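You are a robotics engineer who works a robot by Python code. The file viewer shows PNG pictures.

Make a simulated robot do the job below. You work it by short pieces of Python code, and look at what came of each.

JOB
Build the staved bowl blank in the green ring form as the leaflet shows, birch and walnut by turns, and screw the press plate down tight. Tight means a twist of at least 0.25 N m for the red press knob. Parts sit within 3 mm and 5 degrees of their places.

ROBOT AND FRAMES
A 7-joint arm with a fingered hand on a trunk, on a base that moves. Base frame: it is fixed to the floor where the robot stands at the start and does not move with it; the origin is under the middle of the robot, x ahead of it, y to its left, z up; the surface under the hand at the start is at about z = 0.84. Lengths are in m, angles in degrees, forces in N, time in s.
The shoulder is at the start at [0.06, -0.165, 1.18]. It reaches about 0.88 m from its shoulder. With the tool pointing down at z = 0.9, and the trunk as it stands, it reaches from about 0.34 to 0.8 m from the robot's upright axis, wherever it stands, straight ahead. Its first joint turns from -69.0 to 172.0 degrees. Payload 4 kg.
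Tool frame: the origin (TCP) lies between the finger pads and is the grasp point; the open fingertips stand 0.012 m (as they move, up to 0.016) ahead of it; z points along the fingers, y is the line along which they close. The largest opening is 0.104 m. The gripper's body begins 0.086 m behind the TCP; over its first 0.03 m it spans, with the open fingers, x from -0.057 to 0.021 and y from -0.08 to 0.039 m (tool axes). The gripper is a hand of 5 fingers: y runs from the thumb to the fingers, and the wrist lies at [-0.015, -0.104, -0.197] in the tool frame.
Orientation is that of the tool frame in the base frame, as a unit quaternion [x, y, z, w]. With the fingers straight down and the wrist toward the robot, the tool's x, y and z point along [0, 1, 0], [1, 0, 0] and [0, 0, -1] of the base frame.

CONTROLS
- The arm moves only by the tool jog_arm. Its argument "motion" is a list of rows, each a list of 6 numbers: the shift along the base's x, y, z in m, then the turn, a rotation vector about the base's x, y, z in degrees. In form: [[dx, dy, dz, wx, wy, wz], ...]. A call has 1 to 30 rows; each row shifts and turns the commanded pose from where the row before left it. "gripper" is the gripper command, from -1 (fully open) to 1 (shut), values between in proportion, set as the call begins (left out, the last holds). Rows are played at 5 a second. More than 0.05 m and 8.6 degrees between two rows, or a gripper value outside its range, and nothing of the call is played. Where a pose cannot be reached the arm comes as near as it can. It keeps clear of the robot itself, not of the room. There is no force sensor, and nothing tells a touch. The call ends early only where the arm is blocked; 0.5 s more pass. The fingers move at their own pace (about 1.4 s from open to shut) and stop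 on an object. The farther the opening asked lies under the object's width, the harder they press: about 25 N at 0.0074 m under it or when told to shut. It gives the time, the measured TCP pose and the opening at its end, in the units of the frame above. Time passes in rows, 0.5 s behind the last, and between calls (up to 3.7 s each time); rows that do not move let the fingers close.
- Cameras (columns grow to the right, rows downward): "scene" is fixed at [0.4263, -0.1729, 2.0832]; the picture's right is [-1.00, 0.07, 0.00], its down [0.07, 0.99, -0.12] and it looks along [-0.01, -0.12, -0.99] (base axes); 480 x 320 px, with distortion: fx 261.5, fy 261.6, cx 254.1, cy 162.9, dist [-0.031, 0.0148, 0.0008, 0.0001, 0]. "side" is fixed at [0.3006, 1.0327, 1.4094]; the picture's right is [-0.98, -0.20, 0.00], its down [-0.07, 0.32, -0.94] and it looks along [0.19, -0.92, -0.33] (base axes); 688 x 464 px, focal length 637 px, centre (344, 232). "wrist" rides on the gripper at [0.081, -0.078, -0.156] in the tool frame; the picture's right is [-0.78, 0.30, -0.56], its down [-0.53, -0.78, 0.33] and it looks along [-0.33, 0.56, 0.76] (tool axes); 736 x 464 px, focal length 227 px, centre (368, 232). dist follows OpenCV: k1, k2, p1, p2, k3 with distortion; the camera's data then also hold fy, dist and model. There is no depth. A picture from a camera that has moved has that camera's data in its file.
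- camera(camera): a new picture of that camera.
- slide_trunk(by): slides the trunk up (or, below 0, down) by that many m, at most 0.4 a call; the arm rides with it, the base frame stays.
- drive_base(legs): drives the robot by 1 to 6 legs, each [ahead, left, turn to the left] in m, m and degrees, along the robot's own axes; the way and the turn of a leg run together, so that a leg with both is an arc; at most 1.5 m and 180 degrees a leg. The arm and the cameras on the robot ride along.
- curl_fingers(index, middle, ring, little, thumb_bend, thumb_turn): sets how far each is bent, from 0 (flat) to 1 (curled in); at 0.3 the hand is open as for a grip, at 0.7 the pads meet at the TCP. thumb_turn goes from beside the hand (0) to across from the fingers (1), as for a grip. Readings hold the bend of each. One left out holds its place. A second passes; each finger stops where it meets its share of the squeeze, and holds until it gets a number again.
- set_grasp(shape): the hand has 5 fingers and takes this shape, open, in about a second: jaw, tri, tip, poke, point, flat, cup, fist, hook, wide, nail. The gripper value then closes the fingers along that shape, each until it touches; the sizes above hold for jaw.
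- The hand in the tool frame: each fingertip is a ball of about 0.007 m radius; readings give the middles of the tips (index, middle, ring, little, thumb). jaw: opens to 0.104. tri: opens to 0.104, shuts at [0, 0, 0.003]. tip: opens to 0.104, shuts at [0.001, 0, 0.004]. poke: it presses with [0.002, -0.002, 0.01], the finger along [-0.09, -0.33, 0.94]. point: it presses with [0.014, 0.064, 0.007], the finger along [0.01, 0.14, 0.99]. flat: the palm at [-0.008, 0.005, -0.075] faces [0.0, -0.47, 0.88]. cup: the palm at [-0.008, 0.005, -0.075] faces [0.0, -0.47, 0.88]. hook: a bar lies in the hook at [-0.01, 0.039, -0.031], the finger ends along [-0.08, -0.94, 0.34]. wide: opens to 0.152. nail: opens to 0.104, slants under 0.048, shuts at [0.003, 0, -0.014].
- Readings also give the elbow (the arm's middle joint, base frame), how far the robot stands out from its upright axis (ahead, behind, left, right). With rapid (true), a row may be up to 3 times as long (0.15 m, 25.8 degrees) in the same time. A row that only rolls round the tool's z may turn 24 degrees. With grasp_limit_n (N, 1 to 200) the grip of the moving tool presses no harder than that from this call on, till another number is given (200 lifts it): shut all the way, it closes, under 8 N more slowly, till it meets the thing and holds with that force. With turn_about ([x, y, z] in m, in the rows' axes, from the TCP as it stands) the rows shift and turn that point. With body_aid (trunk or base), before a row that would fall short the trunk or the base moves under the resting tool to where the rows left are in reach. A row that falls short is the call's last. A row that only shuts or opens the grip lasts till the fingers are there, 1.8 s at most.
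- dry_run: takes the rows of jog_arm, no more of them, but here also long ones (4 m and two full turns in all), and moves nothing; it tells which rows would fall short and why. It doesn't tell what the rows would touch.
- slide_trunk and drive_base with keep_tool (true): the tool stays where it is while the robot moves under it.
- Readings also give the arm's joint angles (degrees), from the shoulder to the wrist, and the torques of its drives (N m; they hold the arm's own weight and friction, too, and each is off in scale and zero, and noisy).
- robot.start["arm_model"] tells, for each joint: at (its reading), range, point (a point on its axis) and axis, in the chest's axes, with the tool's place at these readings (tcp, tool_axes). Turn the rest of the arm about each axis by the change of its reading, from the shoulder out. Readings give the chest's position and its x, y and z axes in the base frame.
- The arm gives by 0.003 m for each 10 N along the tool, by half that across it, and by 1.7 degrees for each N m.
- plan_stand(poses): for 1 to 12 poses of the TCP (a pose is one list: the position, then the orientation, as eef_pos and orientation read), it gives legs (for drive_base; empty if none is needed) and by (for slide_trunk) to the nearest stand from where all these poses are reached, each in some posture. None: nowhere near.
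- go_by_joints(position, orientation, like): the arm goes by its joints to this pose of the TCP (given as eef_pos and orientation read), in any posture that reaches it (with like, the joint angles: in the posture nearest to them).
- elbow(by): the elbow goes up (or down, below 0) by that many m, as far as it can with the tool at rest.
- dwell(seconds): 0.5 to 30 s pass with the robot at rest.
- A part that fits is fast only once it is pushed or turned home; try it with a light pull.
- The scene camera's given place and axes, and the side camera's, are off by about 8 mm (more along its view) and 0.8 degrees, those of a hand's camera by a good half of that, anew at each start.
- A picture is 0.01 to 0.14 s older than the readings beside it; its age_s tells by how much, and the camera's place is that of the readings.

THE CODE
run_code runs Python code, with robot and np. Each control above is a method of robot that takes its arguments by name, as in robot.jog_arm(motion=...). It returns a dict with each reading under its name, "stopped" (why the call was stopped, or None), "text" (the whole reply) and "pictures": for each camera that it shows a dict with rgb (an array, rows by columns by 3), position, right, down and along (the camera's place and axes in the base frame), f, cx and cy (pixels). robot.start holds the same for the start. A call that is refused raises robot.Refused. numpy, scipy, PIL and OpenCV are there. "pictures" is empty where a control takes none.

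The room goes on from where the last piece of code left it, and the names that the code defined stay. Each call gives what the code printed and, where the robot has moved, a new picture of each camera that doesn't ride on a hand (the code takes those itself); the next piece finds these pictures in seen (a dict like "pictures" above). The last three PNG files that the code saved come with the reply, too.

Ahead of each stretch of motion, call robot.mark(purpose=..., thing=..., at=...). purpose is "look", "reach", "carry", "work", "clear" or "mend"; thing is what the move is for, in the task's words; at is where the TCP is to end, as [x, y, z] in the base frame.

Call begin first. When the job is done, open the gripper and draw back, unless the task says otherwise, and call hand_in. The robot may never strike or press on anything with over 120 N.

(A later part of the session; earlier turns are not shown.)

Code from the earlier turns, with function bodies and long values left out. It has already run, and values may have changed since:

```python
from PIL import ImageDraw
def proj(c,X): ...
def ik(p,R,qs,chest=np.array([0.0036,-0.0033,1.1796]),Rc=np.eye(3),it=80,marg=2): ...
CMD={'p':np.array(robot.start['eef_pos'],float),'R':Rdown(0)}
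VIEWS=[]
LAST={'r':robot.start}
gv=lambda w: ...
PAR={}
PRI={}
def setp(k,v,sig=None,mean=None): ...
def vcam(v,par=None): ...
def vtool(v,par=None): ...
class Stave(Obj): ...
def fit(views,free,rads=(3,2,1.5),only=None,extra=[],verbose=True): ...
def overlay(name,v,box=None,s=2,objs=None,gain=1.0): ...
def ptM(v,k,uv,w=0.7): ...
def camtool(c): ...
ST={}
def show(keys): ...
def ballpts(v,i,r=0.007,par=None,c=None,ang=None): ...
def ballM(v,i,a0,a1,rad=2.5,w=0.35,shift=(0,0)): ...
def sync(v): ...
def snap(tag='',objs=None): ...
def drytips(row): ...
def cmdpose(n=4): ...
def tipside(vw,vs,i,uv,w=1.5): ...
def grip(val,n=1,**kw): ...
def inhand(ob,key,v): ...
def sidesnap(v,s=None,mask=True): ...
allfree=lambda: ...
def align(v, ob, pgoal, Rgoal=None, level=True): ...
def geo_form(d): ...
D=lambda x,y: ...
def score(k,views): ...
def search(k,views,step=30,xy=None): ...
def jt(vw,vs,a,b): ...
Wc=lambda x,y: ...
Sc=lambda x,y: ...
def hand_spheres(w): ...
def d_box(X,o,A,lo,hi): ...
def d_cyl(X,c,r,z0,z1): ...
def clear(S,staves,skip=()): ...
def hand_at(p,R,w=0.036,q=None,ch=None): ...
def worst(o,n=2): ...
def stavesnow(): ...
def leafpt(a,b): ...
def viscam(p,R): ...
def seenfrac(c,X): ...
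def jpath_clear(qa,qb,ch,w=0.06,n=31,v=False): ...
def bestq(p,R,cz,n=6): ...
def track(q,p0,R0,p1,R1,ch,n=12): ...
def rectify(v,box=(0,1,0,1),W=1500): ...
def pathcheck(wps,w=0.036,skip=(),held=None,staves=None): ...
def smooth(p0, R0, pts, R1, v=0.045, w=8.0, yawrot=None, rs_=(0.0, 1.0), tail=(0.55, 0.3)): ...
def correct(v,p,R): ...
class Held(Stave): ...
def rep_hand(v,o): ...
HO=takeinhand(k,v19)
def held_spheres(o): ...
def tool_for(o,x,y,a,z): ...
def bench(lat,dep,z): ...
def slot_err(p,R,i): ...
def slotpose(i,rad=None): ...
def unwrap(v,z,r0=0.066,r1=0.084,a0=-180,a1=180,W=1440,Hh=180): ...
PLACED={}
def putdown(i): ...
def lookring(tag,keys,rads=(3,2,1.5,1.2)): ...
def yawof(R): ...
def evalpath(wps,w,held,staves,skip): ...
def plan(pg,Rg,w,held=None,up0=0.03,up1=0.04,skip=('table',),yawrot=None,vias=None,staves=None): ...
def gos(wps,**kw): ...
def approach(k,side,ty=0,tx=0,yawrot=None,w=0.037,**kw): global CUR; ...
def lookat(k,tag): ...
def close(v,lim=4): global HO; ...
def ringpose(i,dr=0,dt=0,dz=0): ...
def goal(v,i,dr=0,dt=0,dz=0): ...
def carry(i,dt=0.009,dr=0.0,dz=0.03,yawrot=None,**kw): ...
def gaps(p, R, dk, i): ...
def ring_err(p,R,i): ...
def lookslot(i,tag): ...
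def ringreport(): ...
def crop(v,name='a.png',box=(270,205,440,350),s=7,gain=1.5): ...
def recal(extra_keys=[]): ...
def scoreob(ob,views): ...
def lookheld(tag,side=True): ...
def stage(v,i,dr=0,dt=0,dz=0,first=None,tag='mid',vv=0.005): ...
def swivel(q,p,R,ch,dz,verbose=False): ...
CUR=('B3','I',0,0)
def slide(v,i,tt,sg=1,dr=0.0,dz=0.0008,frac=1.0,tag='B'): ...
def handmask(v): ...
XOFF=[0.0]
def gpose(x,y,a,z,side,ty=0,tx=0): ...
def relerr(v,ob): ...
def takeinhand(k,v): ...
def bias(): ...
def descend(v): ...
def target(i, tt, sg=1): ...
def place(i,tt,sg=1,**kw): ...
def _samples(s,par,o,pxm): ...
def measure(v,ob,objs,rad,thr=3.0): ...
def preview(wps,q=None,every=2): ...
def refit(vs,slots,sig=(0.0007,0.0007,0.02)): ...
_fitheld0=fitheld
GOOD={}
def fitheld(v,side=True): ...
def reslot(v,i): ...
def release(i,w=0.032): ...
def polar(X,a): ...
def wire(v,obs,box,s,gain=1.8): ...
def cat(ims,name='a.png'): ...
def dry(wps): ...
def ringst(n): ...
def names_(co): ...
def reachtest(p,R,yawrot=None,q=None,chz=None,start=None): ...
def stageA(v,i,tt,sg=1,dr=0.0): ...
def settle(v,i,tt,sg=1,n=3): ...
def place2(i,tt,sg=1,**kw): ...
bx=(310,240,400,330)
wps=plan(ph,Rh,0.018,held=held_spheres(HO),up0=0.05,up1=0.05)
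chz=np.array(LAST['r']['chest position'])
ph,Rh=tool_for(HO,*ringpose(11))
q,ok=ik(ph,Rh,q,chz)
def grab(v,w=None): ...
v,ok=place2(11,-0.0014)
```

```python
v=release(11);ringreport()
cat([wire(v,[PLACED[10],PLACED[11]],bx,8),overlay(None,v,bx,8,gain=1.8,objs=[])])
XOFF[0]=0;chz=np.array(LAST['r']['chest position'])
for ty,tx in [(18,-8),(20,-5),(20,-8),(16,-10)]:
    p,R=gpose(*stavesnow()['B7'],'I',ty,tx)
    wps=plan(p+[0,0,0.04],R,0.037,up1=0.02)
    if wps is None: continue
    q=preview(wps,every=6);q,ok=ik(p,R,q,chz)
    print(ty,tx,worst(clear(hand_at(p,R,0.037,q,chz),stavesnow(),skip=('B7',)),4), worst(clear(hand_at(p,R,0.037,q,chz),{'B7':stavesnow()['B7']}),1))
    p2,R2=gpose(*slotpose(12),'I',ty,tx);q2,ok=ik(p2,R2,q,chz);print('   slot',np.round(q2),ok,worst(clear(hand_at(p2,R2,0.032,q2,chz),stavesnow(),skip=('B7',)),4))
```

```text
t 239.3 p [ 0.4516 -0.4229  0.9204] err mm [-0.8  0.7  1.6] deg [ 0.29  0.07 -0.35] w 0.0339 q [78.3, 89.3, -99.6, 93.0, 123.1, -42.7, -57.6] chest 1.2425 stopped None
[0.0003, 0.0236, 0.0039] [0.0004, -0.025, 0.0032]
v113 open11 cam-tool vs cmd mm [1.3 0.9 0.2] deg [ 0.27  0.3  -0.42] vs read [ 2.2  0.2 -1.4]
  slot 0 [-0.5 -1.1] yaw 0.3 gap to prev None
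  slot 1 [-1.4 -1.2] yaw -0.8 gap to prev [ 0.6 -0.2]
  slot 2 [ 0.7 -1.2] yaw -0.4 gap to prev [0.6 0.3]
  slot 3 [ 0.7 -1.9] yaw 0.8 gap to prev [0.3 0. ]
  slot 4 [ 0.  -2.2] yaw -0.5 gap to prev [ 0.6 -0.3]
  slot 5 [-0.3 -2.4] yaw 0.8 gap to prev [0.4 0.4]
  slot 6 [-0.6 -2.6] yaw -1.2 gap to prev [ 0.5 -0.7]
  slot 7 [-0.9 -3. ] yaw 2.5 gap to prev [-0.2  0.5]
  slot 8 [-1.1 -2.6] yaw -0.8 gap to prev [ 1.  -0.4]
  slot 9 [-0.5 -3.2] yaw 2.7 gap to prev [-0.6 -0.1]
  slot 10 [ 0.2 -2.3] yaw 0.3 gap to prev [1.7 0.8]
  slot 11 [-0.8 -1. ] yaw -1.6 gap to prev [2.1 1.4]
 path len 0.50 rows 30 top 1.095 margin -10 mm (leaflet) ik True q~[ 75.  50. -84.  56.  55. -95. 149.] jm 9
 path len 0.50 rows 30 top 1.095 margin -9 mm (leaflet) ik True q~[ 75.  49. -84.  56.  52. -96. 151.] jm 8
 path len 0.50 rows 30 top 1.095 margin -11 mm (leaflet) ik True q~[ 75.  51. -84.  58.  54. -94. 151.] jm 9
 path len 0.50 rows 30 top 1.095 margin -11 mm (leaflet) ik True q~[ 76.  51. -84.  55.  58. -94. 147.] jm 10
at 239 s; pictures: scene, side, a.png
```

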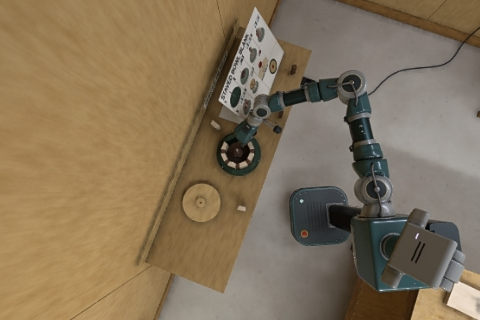

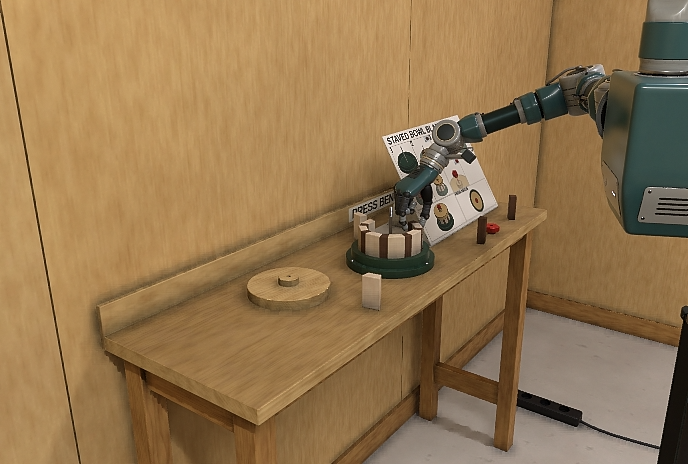

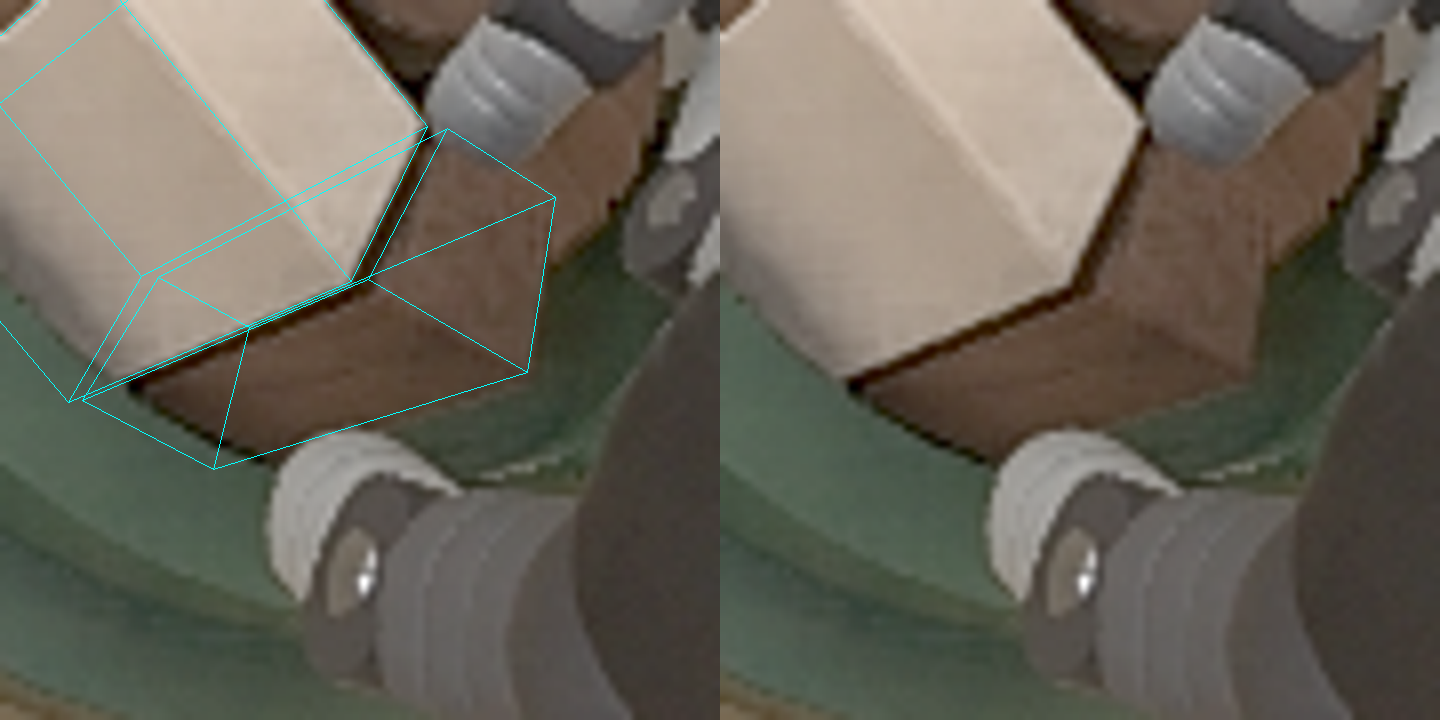

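```python
x,y,a,z=ringpose(11,0.0001,-0.0006);setp('s11',[x,y,a],[0.001,0.001,0.03])
def trace(wps,w=0.037,held=None,skip=('table',),every=2):
    q=np.array(LAST['r']['joint angles']);c_=np.array(LAST['r']['chest position']);st=stavesnow()
    for n,wp in enumerate(wps):
        q,ok=ik(wp[0],wp[1],q,c_);S=hand_at(wp[0],wp[1],w,q,c_)
        if held is not None: T=held.copy();T[:,:3]=T[:,:3]@wp[1].T+wp[0];S=np.r_[S,T]
        if n%every==0 or n==len(wps)-1: print('  ',np.round(wp[0],3),round(yawof(wp[1])),np.round(q),ok,worst(clear(S,st,skip),3))
    return q
p,R=gpose(*stavesnow()['B7'],'I',20,-5);print(p,yawof(R))
p0=CMD['p'];pg=p+[0,0,0.04]
for via in ([0.50,-0.38],[0.53,-0.39]):
    pts=[p0+[0,0,0.045],p0+[0,0,0.09],np.r_[via,1.015],np.r_[pg[:2],1.0],pg+[0,0,0.03],pg]
    wps=smooth(p0,CMD['R'],pts,R,rs_=(0.12,0.8));print(len(wps));trace(wps)
```

```text
[ 0.5994 -0.5132  0.8992] -135.01392004664746
27
   [ 0.452 -0.424  0.941] 42 [ 80.  90. -98.  93. 122. -45. -57.] True [('W1', 10), ('B4', 13), ('rod', 14)]
   [ 0.452 -0.424  0.976] 30 [ 82.  94. -95.  99. 111. -45. -35.] True [('rod', 27), ('W1', 41), ('B4', 43)]
   [ 0.454 -0.422  0.996] 14 [ 83.  96. -92. 105.  97. -44.  -8.] True [('rod', 37), ('W1', 60), ('B4', 60)]
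   [ 0.465 -0.412  1.009] -1 [ 83.  95. -90. 110.  80. -47.  22.] True [('rod', 37), ('leaflet', 66), ('B4', 71)]
   [ 0.48  -0.399  1.012] -17 [ 83.  92. -90. 114.  66. -53.  50.] True [('rod', 34), ('leaflet', 73), ('B4', 75)]
   [ 0.5   -0.399  1.013] -32 [ 83.  87. -89. 113.  58. -61.  71.] True [('rod', 31), ('leaflet', 69), ('B8', 77)]
   [ 0.517 -0.41   1.012] -48 [ 83.  83. -89. 110.  54. -69.  87.] True [('rod', 26), ('leaflet', 59), ('B8', 74)]
   [ 0.532 -0.424  1.01 ] -63 [ 83.  78. -89. 106.  51. -77. 102.] True [('rod', 33), ('leaflet', 50), ('B8', 76)]
   [ 0.545 -0.44   1.008] -79 [ 83.  74. -89. 101.  51. -84. 115.] True [('leaflet', 44), ('rod', 50), ('B8', 72)]
   [ 0.557 -0.456  1.006] -94 [ 83.  69. -88.  94.  51. -91. 126.] True [('leaflet', 40), ('B8', 71), ('rod', 71)]
   [ 0.569 -0.472  1.004] -110 [ 82.  64. -88.  85.  53. -97. 137.] True [('leaflet', 31), ('B8', 74), ('wall', 84)]
   [ 0.581 -0.489  1.   ] -125 [  82.   58.  -87.   74.   54. -101.  147.] True [('leaflet', 27), ('wall', 53), ('B7', 80)]
   [ 0.599 -0.513  0.976] -135 [ 80.  51. -87.  59.  54. -99. 150.] True [('wall', 19), ('leaflet', 25), ('B7', 57)]
   [ 0.599 -0.513  0.939] -135 [ 77.  49. -87.  56.  54. -95. 151.] True [('wall', 19), ('B7', 23), ('leaflet', 35)]
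27
   [ 0.452 -0.424  0.941] 42 [ 80.  90. -98.  93. 122. -45. -57.] True [('W1', 10), ('B4', 13), ('rod', 14)]
   [ 0.452 -0.424  0.976] 30 [ 82.  94. -95.  99. 111. -45. -35.] True [('rod', 27), ('W1', 40), ('B4', 42)]
   [ 0.454 -0.423  0.995] 14 [ 83.  96. -92. 105.  97. -44.  -8.] True [('rod', 37), ('W1', 59), ('B4', 59)]
   [ 0.469 -0.416  1.007] -1 [ 83.  95. -90. 109.  81. -46.  21.] True [('rod', 39), ('leaflet', 61), ('B4', 70)]
   [ 0.487 -0.409  1.012] -17 [ 83.  91. -90. 111.  68. -52.  47.] True [('rod', 41), ('leaflet', 62), ('B4', 75)]
   [ 0.506 -0.403  1.013] -32 [ 83.  86. -89. 111.  58. -61.  70.] True [('rod', 30), ('leaflet', 64), ('B8', 76)]
   [ 0.526 -0.408  1.013] -48 [ 83.  81. -89. 109.  54. -69.  87.] True [('rod', 27), ('leaflet', 61), ('B8', 75)]
   [ 0.542 -0.42   1.011] -63 [ 83.  76. -89. 105.  52. -77. 102.] True [('rod', 38), ('leaflet', 54), ('B8', 75)]
   [ 0.555 -0.435  1.009] -79 [ 83.  72. -89.  99.  51. -85. 114.] True [('leaflet', 48), ('rod', 55), ('B8', 73)]
   [ 0.565 -0.453  1.007] -94 [ 83.  67. -88.  92.  51. -91. 126.] True [('leaflet', 44), ('B8', 72), ('rod', 76)]
   [ 0.575 -0.47   1.005] -110 [ 82.  62. -88.  84.  52. -97. 137.] True [('leaflet', 37), ('B8', 76), ('wall', 80)]
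   [ 0.585 -0.488  1.001] -125 [  82.   57.  -87.   73.   54. -101.  146.] True [('leaflet', 30), ('wall', 50), ('B7', 80)]
   [ 0.599 -0.513  0.976] -135 [ 80.  51. -87.  59.  54. -99. 150.] True [('wall', 19), ('leaflet', 25), ('B7', 57)]
   [ 0.599 -0.513  0.939] -135 [ 76.  49. -87.  56.  54. -95. 151.] True [('wall', 19), ('B7', 23), ('leaflet', 35)]
at 239 s; pictures: none, as the robot has not moved
```

```python
CUR=('B7','I',21,-5);p,R=gpose(*stavesnow()['B7'],'I',21,-5)
p0=CMD['p'];pg=p+[0,0,0.04]
pts=[p0+[0,0,0.045],p0+[0,0,0.09],np.r_[0.53,-0.39,1.015],np.r_[pg[:2],0.99],pg+[0,0,0.025],pg]
wps=smooth(p0,CMD['R'],pts,R,rs_=(0.12,0.8));q=trace(wps,every=4)
robot.mark(purpose='reach',thing='birch stave',at=p.tolist())
r=gos(wps,gripper=gv(0.037))
v=lookat('B7','hover');overlay('a.png',v,None,1.6,gain=1.3)
```

```text
[ 0.452 -0.424  0.941] 42 [ 80.  90. -98.  93. 122. -45. -57.] True [('W1', 10), ('B4', 13), ('rod', 14)]
   [ 0.454 -0.423  0.994] 14 [ 82.  96. -93. 105.  97. -44.  -8.] True [('rod', 37), ('W1', 58), ('B4', 58)]
   [ 0.485 -0.41   1.011] -17 [ 83.  92. -90. 111.  68. -52.  47.] True [('rod', 41), ('leaflet', 61), ('B4', 74)]
   [ 0.523 -0.406  1.012] -48 [ 83.  82. -89. 110.  53. -69.  88.] True [('rod', 26), ('leaflet', 62), ('B8', 74)]
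   [ 0.552 -0.432  1.007] -79 [ 83.  72. -89. 100.  50. -84. 116.] True [('rod', 50), ('leaflet', 51), ('B8', 70)]
   [ 0.572 -0.465  1.   ] -109 [ 82.  63. -88.  86.  52. -96. 139.] True [('leaflet', 40), ('B8', 69), ('rod', 79)]
   [ 0.599 -0.513  0.976] -135 [ 80.  51. -87.  60.  53. -99. 151.] True [('wall', 22), ('leaflet', 25), ('B7', 57)]
   [ 0.599 -0.513  0.939] -135 [ 76.  50. -87.  57.  53. -95. 152.] True [('wall', 22), ('B7', 23), ('leaflet', 34)]
t 245.1 p [ 0.5981 -0.5105  0.94  ] err mm [-1.2  2.7  0.8] deg [ 0.36 -0.19 -0.23] w 0.0378 q [79.5, 51.0, -92.0, 59.9, 56.3, -95.2, 154.4] chest 1.2413 stopped None
v114 hoverB7 cam-tool vs cmd mm [-0.8  2.  -1.4] deg [ 0.43 -0.11 -0.07] vs read [ 0.5 -0.7 -2.2]
  B7 score 0.94 39 shift [-0.   0.6  0.2]
at 245 s; pictures: scene, side, a.png
```

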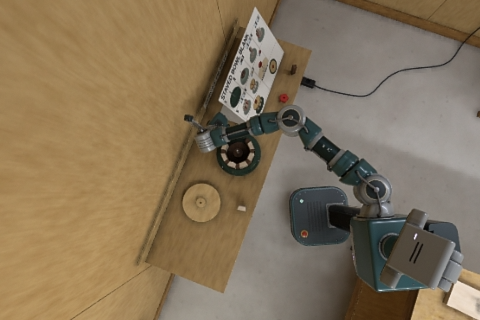

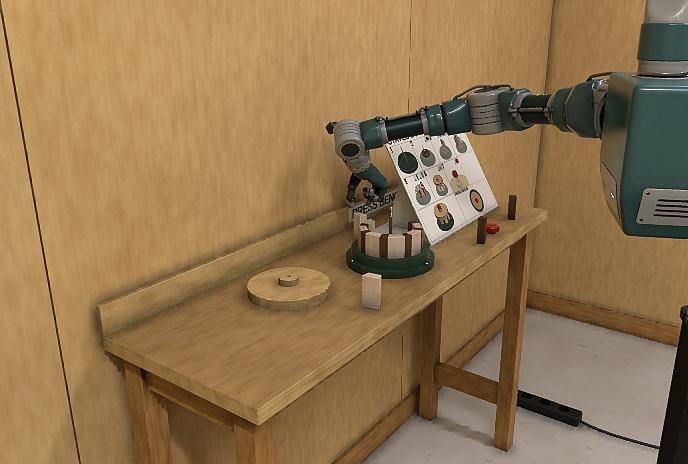

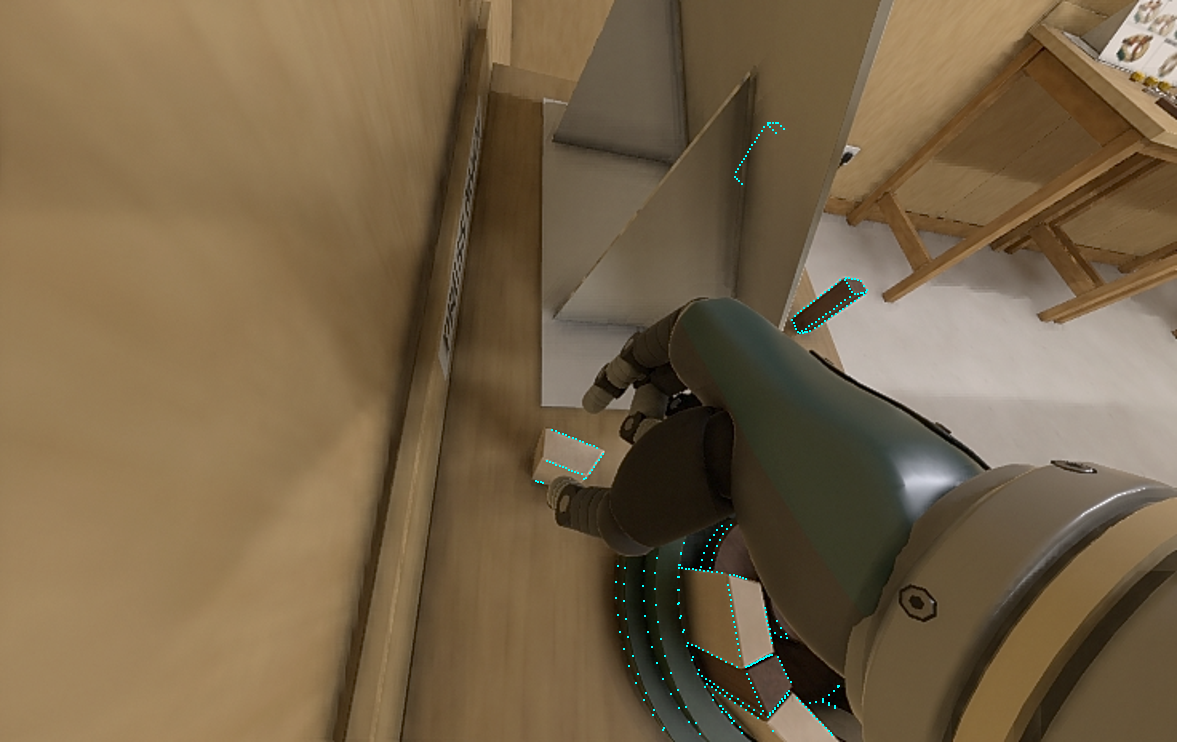

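```python
v=grab(v)
if v is not None:
    crop(v)
    ph,Rh=tool_for(HO,*ringpose(12,0,0.009,0.03));p0=CMD['p']
    pts=[p0+[0,0,0.05],p0+[0,0,0.085],np.r_[0.54,-0.47,1.015],np.r_[ph[:2],1.005],ph+[0,0,0.03],ph]
    wps=smooth(p0,CMD['R'],pts,Rh,rs_=(0.2,0.8));trace(wps,0.018,held_spheres(HO),every=1)
```

```text
t 246.4 p [ 0.5986 -0.5132  0.8998] err mm [-0.3  0.5  0.9] deg [ 0.04 -0.02 -0.42] w 0.0378 q [76.5, 48.7, -94.3, 56.1, 56.9, -90.5, 155.8] chest 1.2409 stopped None
v115 atB7 cam-tool vs cmd mm [ 0.7 -0.7  0.4] deg [ 0.08  0.01 -0.34] vs read [ 1.1 -1.2 -0.5]
  B7 score 0.58 41 shift [-0.4 -0.   0.3]
  centring mm [-0.5 -0.9  0.1]
t 247.9 p [ 0.5989 -0.5132  0.8999] err mm [-0.   0.5  1. ] deg [ 0.04 -0.02 -0.42] w 0.0152 q [76.5, 48.7, -94.3, 56.1, 56.9, -90.5, 155.8] chest 1.2408 stopped None
[0.0017, 0.0115, 0.0039] [0.0002, -0.0173, 0.0036]
v116 gripB7 cam-tool vs cmd mm [ 0.9 -0.6  0.4] deg [ 0.09 -0.01 -0.31] vs read [ 0.9 -1.1 -0.6]
  held score 0.79 n 16 in hand [-0.4 -2.3  3.6] [-1.12 -0.34 -1.12] +- [0.79 0.33 0.65 0.61 2.75 1.57]
   [ 0.599 -0.514  0.921] -135 [ 78.  49. -94.  57.  57. -92. 154.] True [('wall', 23), ('leaflet', 38), ('board', 45)]
   [ 0.599 -0.514  0.964] -133 [ 82.  52. -94.  61.  57. -95. 152.] True [('wall', 25), ('leaflet', 26), ('board', 47)]
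   [ 0.577 -0.498  0.995] -126 [ 85.  59. -94.  76.  56. -98. 151.] True [('leaflet', 21), ('B8', 59), ('wall', 59)]
   [ 0.544 -0.474  1.009] -119 [ 87.  67. -94.  91.  55. -99. 150.] True [('leaflet', 22), ('B8', 48), ('form', 71)]
   [ 0.507 -0.453  1.009] -111 [ 87.  74. -94. 104.  54. -98. 150.] True [('W1', 42), ('leaflet', 43), ('B8', 44)]
   [ 0.482 -0.44   0.984] -107 [ 84.  78. -96. 111.  52. -94. 151.] True [('W1', 5), ('B4', 18), ('rod', 35)]
   [ 0.482 -0.44   0.96 ] -107 [ 82.  77. -97. 110.  50. -92. 153.] True [('W1', 3), ('B4', 17), ('form', 22)]
   [ 0.482 -0.44   0.947] -107 [ 81.  76. -98. 109.  49. -90. 154.] True [('W1', 3), ('form', 9), ('B4', 17)]
at 248 s; pictures: scene, side, a.png
```

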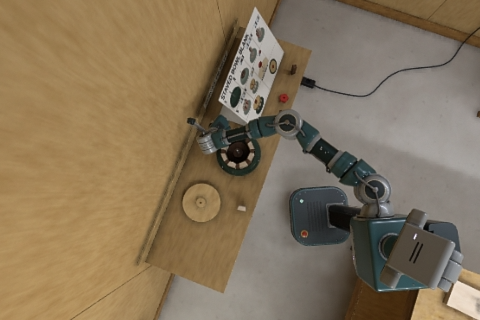

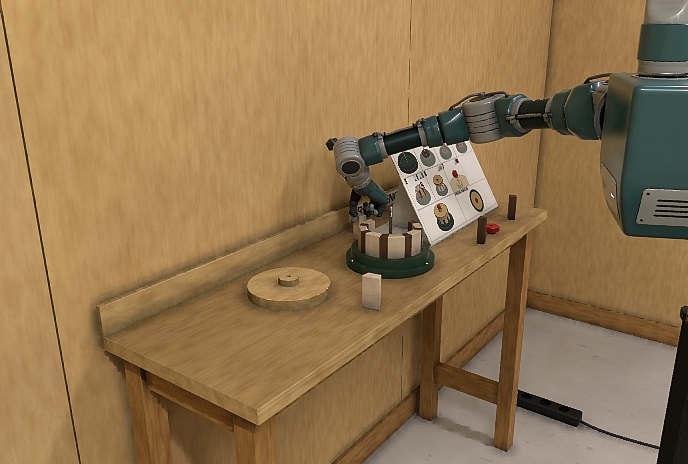

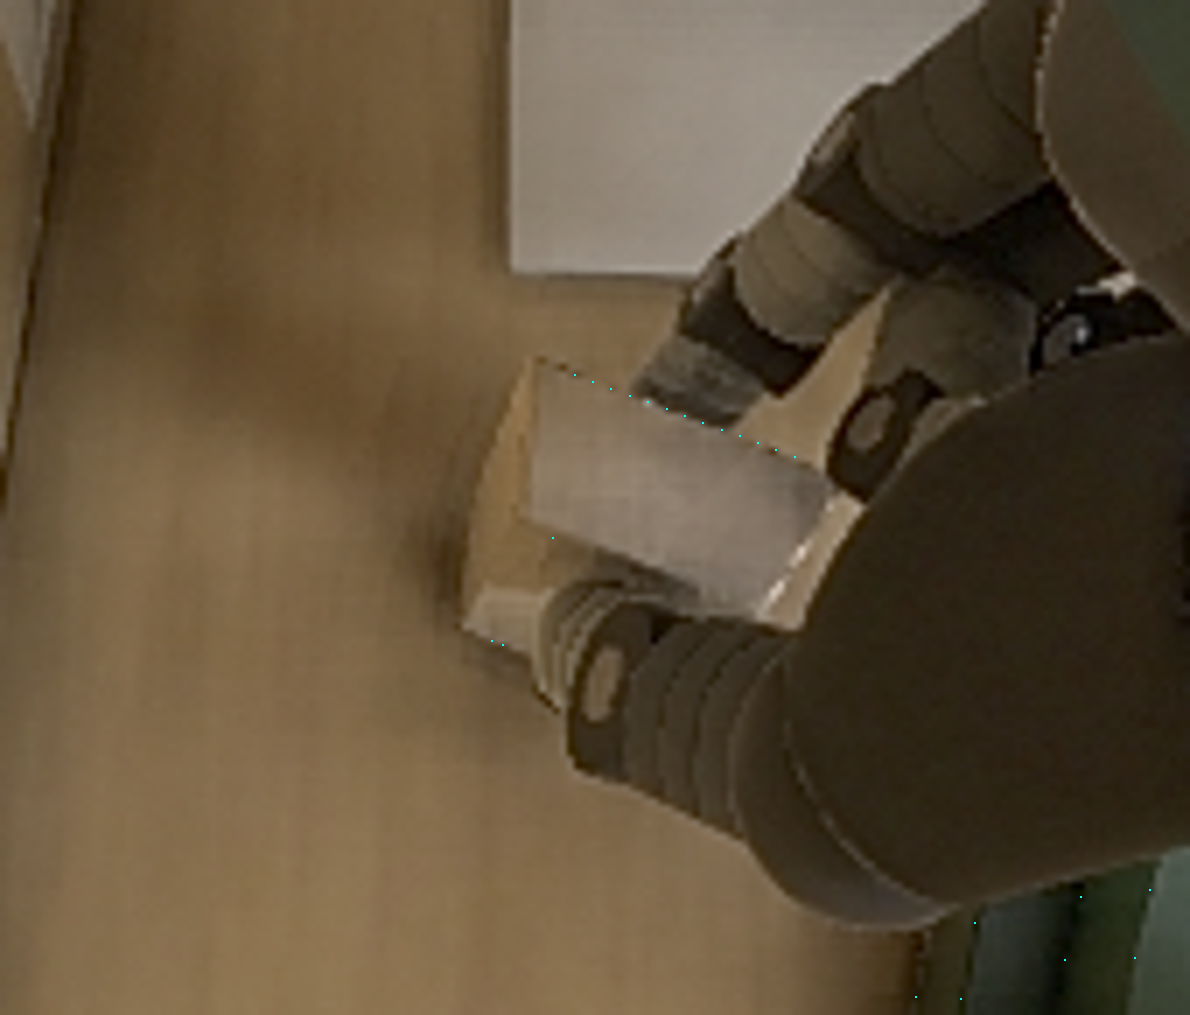

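```python
print(Stave.E if hasattr(Stave,'E') else HO.E)
def _samples(s,par,o,pxm):
    V=s.verts(par);N,D=s.planes(par);S=[];T=[]
    f=(N@o-D)/np.linalg.norm(o-V.mean(0))
    for k,(a,b,f1,f2) in enumerate(s.E):
        if max(f[f1],f[f2])<0.0: continue
        w=[f[j]*pxm*(0.05 if (k<8 and abs(N[j,2])<0.5) else 0.017) for j in (f1,f2) if f[j]>0]
        if min(w)<2.0 and min(w)>0.5: continue
        if max(w)<2.0: continue
        inner=float(len(w)==2 and min(w)>3.5 and pxm>600)
        L=np.linalg.norm(V[a]-V[b]);n=int(np.clip(L*pxm/2.2,2,14))
        for t in np.linspace(0.13,0.87,n) if k<8 else np.linspace(0.08,0.94,n): S.append((k,t,inner));T.append((V[b]-V[a])/L)
    return np.array(S).reshape(-1,3),np.array(T).reshape(-1,3)
Stave.samples=_samples
GOOD.pop(HO.key,None);v=fitheld(VIEWS[-1],side=False)
bx2=(325,245,405,325);cat([wire(v,[HO],bx2,9),overlay(None,v,bx2,9,gain=1.8)])
ph,Rh=tool_for(HO,*ringpose(12,0,0.009,0.03));p0=CMD['p']
pts=[p0+[0,0,0.04],p0+[0,0,0.066],np.r_[0.54,-0.475,0.968],np.r_[ph[:2]+[0.012,-0.002],0.965],ph]
wps=smooth(p0,CMD['R'],pts,Rh,v=0.03,rs_=(0.25,0.9));trace(wps,0.018,held_spheres(HO),every=1)
```

```text
[(0, 1, 0, 4), (1, 2, 1, 4), (2, 3, 2, 4), (3, 0, 3, 4), (4, 5, 0, 5), (5, 6, 1, 5), (6, 7, 2, 5), (7, 4, 3, 5), (0, 4, 3, 0), (1, 5, 0, 1), (2, 6, 1, 2), (3, 7, 2, 3)]
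  held score 0.71 n 35 in hand [-0.6 -2.3  3.5] [-0.93  1.15 -1.37] +- [0.34 0.32 0.61 0.39 0.35 1.07]
   [ 0.599 -0.514  0.913] -135 [ 77.  49. -94.  56.  57. -91. 155.] True [('wall', 23), ('leaflet', 40), ('board', 44)]
   [ 0.599 -0.514  0.941] -135 [ 80.  50. -94.  58.  57. -94. 154.] True [('wall', 23), ('leaflet', 33), ('board', 44)]
   [ 0.59  -0.508  0.963] -131 [ 82.  54. -94.  66.  57. -96. 153.] True [('leaflet', 23), ('wall', 38), ('form', 55)]
   [ 0.567 -0.492  0.967] -125 [ 83.  60. -94.  78.  56. -96. 153.] True [('leaflet', 21), ('form', 39), ('B8', 50)]
   [ 0.543 -0.477  0.967] -120 [ 83.  66. -95.  89.  55. -95. 153.] True [('leaflet', 20), ('form', 30), ('B8', 40)]
   [ 0.52  -0.461  0.967] -114 [ 82.  70. -95.  98.  53. -94. 152.] True [('leaflet', 24), ('form', 29), ('B8', 35)]
   [ 0.498 -0.445  0.963] -108 [ 82.  74. -96. 105.  52. -92. 151.] True [('W1', 18), ('form', 25), ('rod', 29)]
   [ 0.486 -0.44   0.954] -107 [ 81.  75. -96. 108.  51. -92. 152.] True [('W1', 7), ('form', 16), ('B4', 21)]
   [ 0.482 -0.44   0.947] -107 [ 80.  76. -97. 108.  50. -91. 153.] True [('W1', 3), ('form', 9), ('B4', 17)]
at 248 s; pictures: a.png
```

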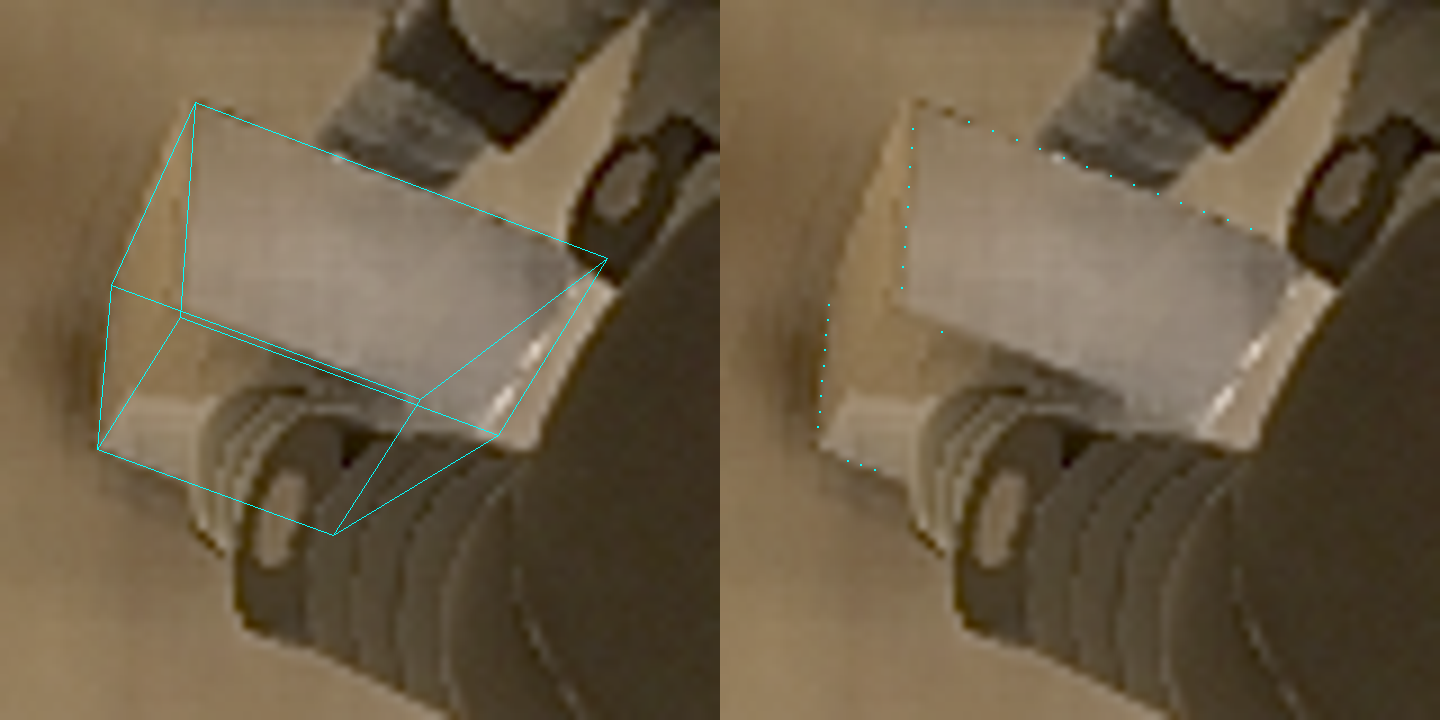

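```python
NG={}
def fitheld(v,side=True):
    key=HO.key
    stat=[o for o in v['objs'] if o is not HO]
    try: fit([v],[v['id']],rads=(4,2.5,1.5),only=stat,verbose=False)
    except Exception as e: pass
    if key in GOOD: PAR[key]=GOOD[key].copy()
    n=scoreob(HO,[v])[1];NG.setdefault(key,n)
    if n>=0.7*NG[key] or key not in GOOD:
        v=_fitheld0(v,side)
        if v['score']>0.55: GOOD[key]=PAR[key].copy()
        return v
    old=PRI[key];PRI[key]=(GOOD[key].copy(),np.r_[[0.0004]*3,[np.radians(0.8)]*3])
    vv=[v]
    if side:
        if 'side' not in v: v['side']=sidesnap(v)
        vv.append(v['side'])
    fit(vv,[v['id'],key],rads=(2,1.5,1.2),verbose=False);s=scoreob(HO,[v]);v['score']=max(s[0],0.5 if s[0]>0.25 else 0);v['inhand']=PAR[key].copy();PRI[key]=old
    print('  held (hidden) score %.2f n %d'%s,end=' ');rep_hand(v,HO);return v
NG[HO.key]=35
robot.mark(purpose='carry',thing='birch stave',at=tool_for(HO,*slotpose(12))[0].tolist())
r=gos(wps)
v=lookslot(12,'hover')
bx3=(290,215,440,365);cat([wire(v,[HO,PLACED[11]],bx3,4.8),overlay(None,v,bx3,4.8,gain=1.8)])
```

```text
t 250.2 p [ 0.4788 -0.4374  0.9495] err mm [-3.   2.2  2.2] deg [ 0.34 -0.04 -0.41] w 0.013 q [77.9, 76.0, -93.9, 109.4, 50.0, -92.4, 153.4] chest 1.2437 stopped None
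v117 hover12 cam-tool vs cmd mm [-1.8  0.5  1.2] deg [ 0.29 -0.01 -0.33] vs read [ 1.1 -1.7 -1.1]
  held score 0.70 n 37 in hand [-0.3 -2.3  3.9] [-0.69  0.52 -2.03] +- [0.35 0.31 0.61 0.34 0.4  0.79]
  foot rad,tan [-0.8  6.4] top [-0.5  7.3] up 30.9 yaw 2.8 gaps {11: array([6.5, 9. , 7.4, 9.9])}
at 250 s; pictures: scene, side, a.png
```

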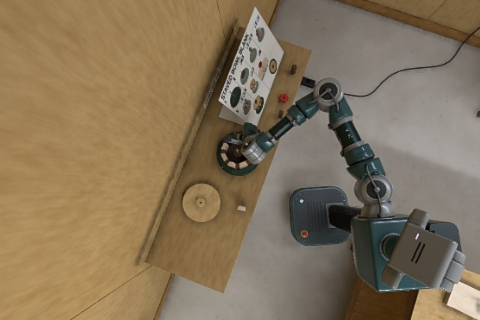

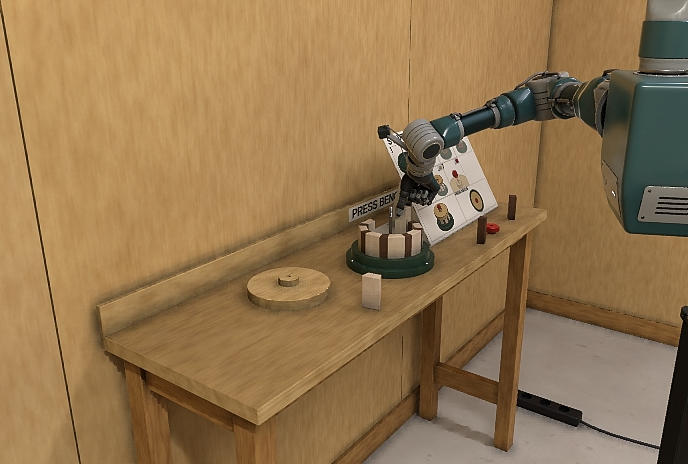

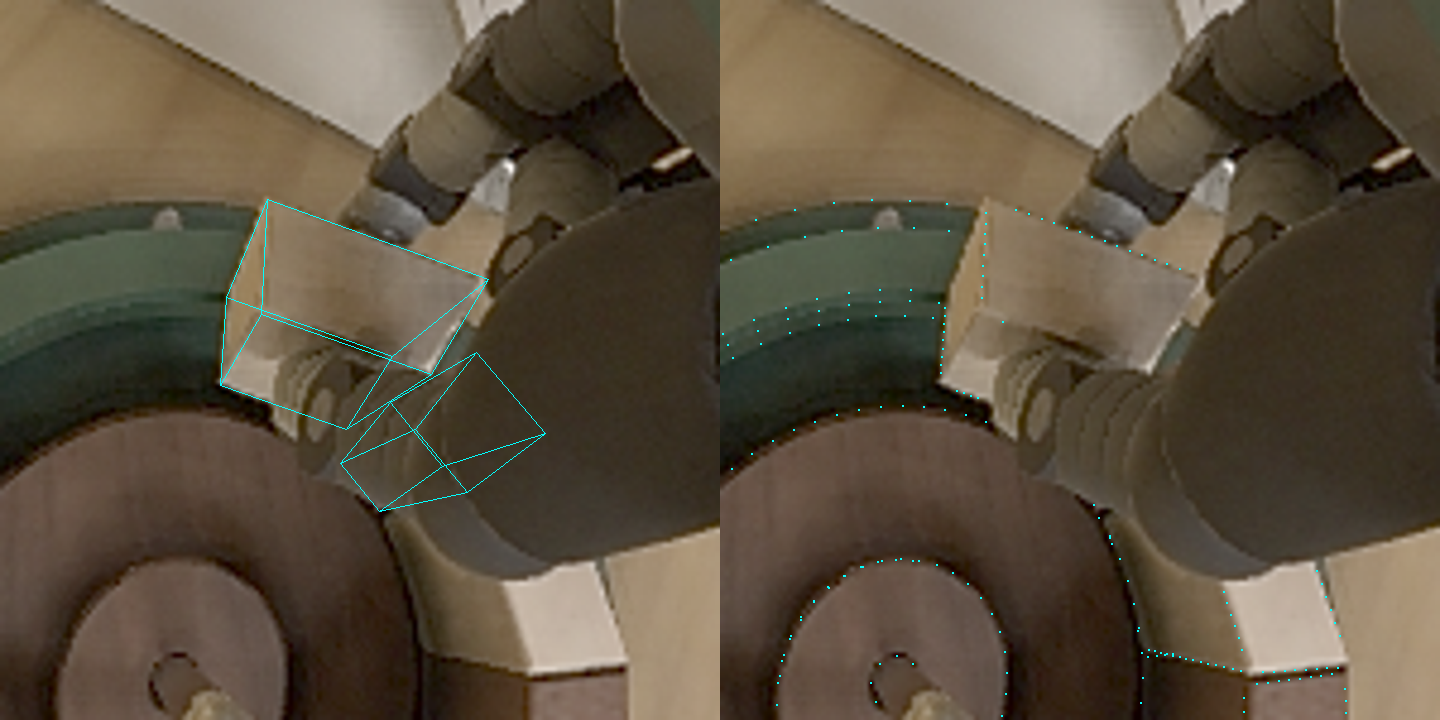

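```python
def spheresview(vs_,pt,Rt,w,box,s,name='a.png'):
    im=overlay(None,vs_,box,s,gain=1.8,objs=[]);im2=im.copy();d=ImageDraw.Draw(im);c=vcam(vs_)
    S=hand_spheres(w);X=S[:,:3]@Rt.T+pt;u=(proj(c,X)-box[:2])*s;rr=S[:,3]*c['f']/((X-c['position'])@c['R'][:,2])*s
    for a,b in zip(u,rr):
        if b<0.016*c['f']/1.5*s: d.ellipse([a[0]-b,a[1]-b,a[0]+b,a[1]+b],outline=(0,255,255))
    cat([im,im2],name)
pt,Rt=vtool(v);spheresview(v['side'],pt,Rt,0.018,(385,170,445,240),12)
print(v['tips'])
a_=goal(v,12,0,-0.001,0.001);pt2=pt+a_[0]-CMD['p'];Rt2=a_[1]@CMD['R'].T@Rt
print(worst(clear(hand_at(pt2,Rt2,0.018),stavesnow()),4),worst(clear(hand_at(pt2,Rt2,0.032),stavesnow()),4))
```

```text
[[ 0.0017  0.0115  0.0039]
 [-0.0098 -0.003  -0.0546]
 [-0.0252 -0.0071 -0.0619]
 [-0.0358 -0.0076 -0.0677]
 [ 0.     -0.0159  0.0031]]
[('W1', 4), ('B4', 6), ('rod', 18), ('form', 29)] [('W1', 6), ('B4', 6), ('rod', 16), ('form', 28)]
at 250 s; pictures: a.png
```

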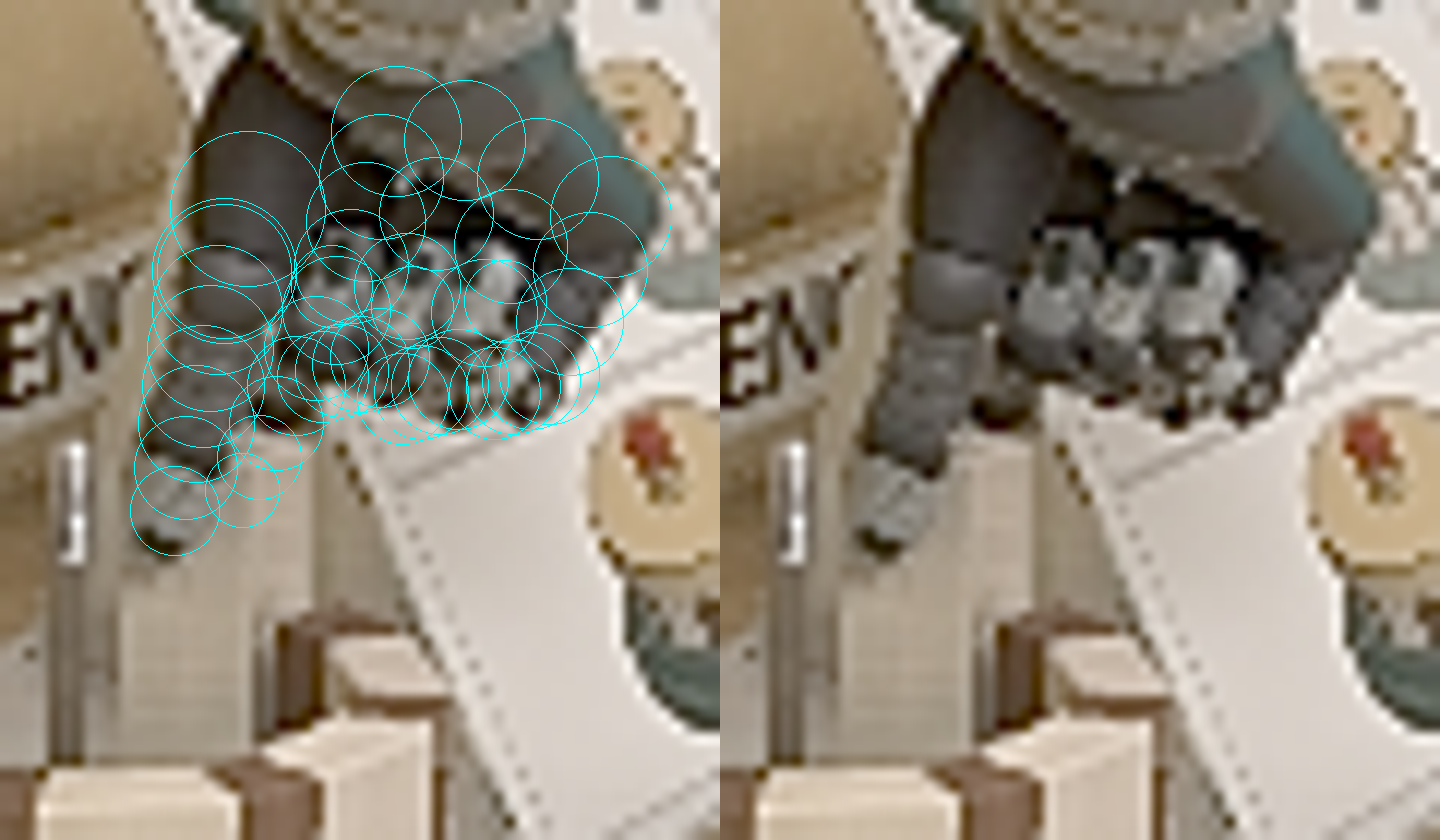

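```python
tt=-0.0015
v=stageA(v,12,tt)
ok=False
if v is not None: v,ok=settle(v,12,tt,n=2)
print(ok)
cat([wire(v,[HO,PLACED[11]],bx3,4.8),overlay(None,v,bx3,4.8,gain=1.8)])
overlay('b.png',v['side'],(350,190,445,275),10,gain=1.5,objs=[])
```

```text
t 252.3 p [ 0.4756 -0.4383  0.9205] err mm [-0.5 -0.5  2.7] deg [ 0.29  0.04 -0.22] w 0.0127 q [74.2, 72.7, -94.4, 106.7, 49.5, -93.5, 162.3] chest 1.2436 stopped None
v118 A12 cam-tool vs cmd mm [0.2 1.  1.9] deg [ 0.29  0.01 -0.22] vs read [ 0.7  1.5 -0.8]
  held score 0.47 n 54 in hand [-0.2 -0.9  3.5] [ 0.42  2.3  -1.09] +- [0.33 0.32 0.6  0.38 0.44 0.8 ]
  foot rad,tan [0.2 5.4] top [1.6 3.3] up 1.4 yaw -3.8 gaps {11: array([6.3, 6.4, 4.8, 4.9])}
STOP: poor fit
False
at 252 s; pictures: scene, side, a.png, b.png
```

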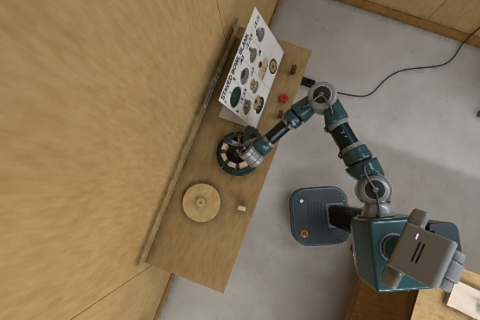

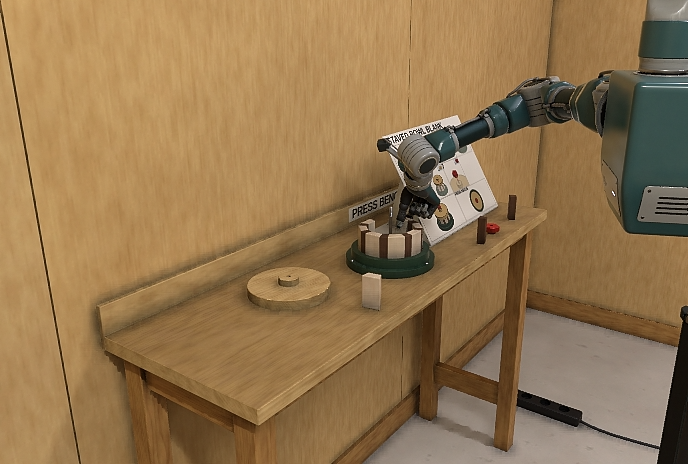

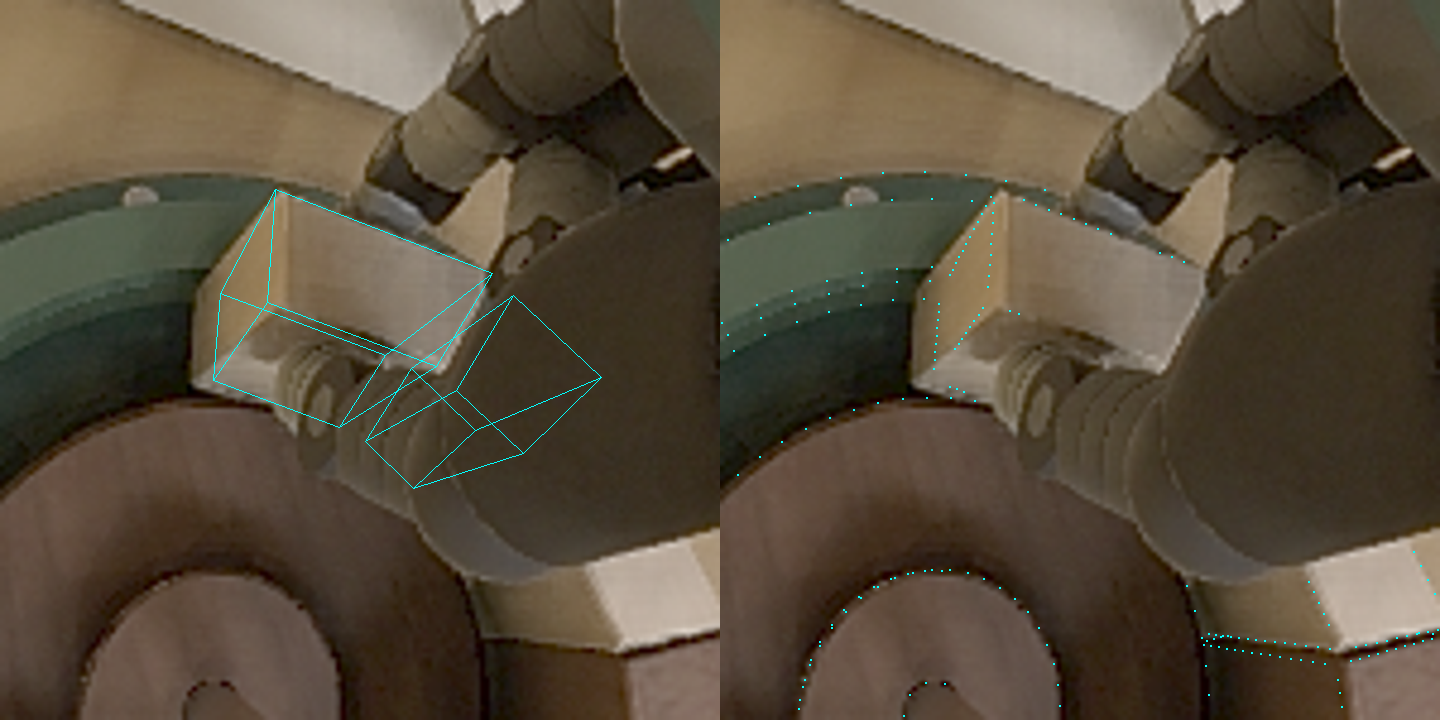

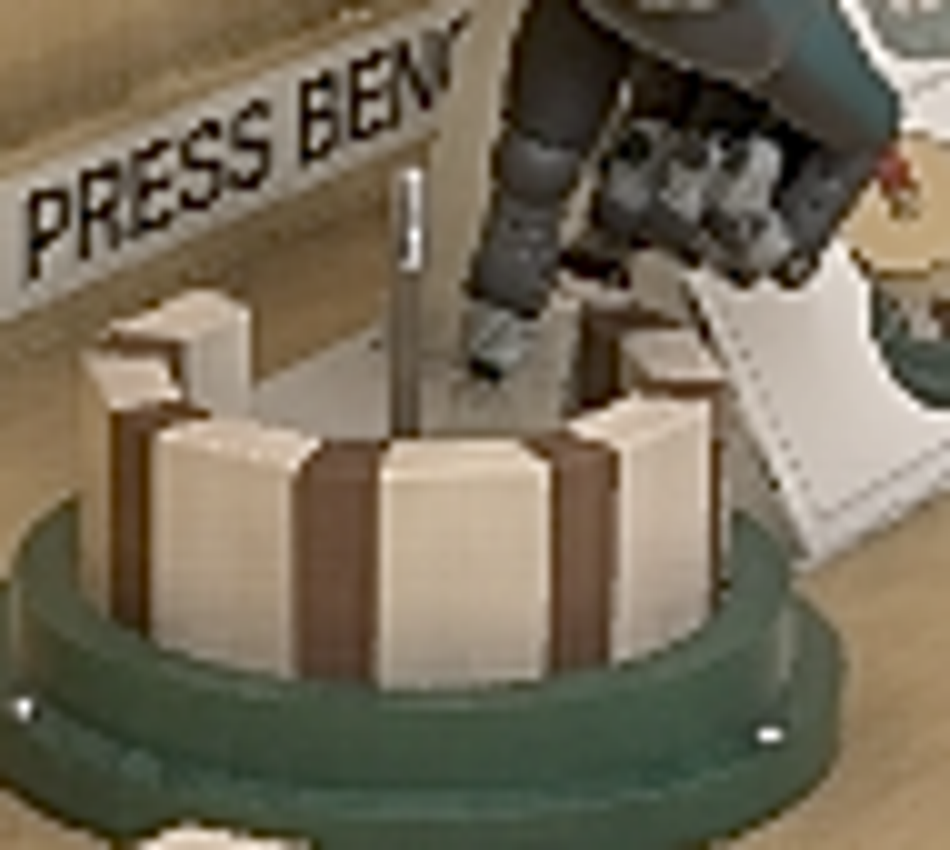

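```python
key=HO.key;base=GOOD[key].copy();old=PRI[key];out=[]
PRI[key]=(base.copy(),np.r_[[0.002]*3,[np.radians(8)]*3])
for rx in (-3,0,3):
  for ry in (3,6,9,12):
    for rzz in (-3,3):
      for dz in (0,-0.002):
        PAR[key]=base.copy();PAR[key][3:]=np.radians([rx,ry,rzz]);PAR[key][2]+=dz
        try: fit([v],[key],rads=(3,2,1.5,1.2),only=[HO],verbose=False)
        except Exception as e: continue
        out.append((scoreob(HO,[v]),PAR[key].copy()))
out.sort(key=lambda a:-a[0][0])
for s_,x_ in out[:6]: print(np.round(s_,2),np.round(x_[:3]*1000,1),np.round(np.degrees(x_[3:]),1))
PAR[key]=out[0][1].copy()
p,R=HO.frame(PAR,v);f,t,dz,yaw=ring_err(p,R,12);print(np.round(f*1000,1),np.round(t*1000,1),dz*1000,yaw,gaps(p,R,HO.dk,12))
Vw=HO.verts(PAR)@R.T+p;print('foot corners up',np.round((Vw[:4,2]-slotpose(12)[3])*1000,1),'r',np.round(np.linalg.norm(Vw[:4,:2]-PAR['form'][:2],axis=1)*1000,1))
cat([wire(v,[HO],bx2,9),overlay(None,v,bx2,9,gain=1.8,objs=[])])
```

```text
[ 0.71 59.  ] [ 0.3 -1.5  2.8] [ 3.   6.9 -3.8]
[ 0.71 59.  ] [ 0.3 -1.5  2.8] [ 3.   6.9 -3.8]
[ 0.71 59.  ] [ 0.3 -1.5  2.8] [ 3.   6.9 -3.9]
[ 0.71 59.  ] [ 0.3 -1.5  2.8] [ 3.   6.9 -3.9]
[ 0.71 59.  ] [ 0.2 -1.4  2.9] [ 3.1  6.9 -4.1]
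[ 0.71 59.  ] [ 0.2 -1.4  2.9] [ 3.1  6.9 -4.1]
[-1.3 10.5] [1.4 2.5] 2.6667353403000416 -5.3108188592792915 {11: array([10.3, 11.5,  3.8,  4.9])}
foot corners up [0.  4.5 4.7 1.4] r [72.1 75.3 56.7 53.6]
at 252 s; pictures: a.png
```

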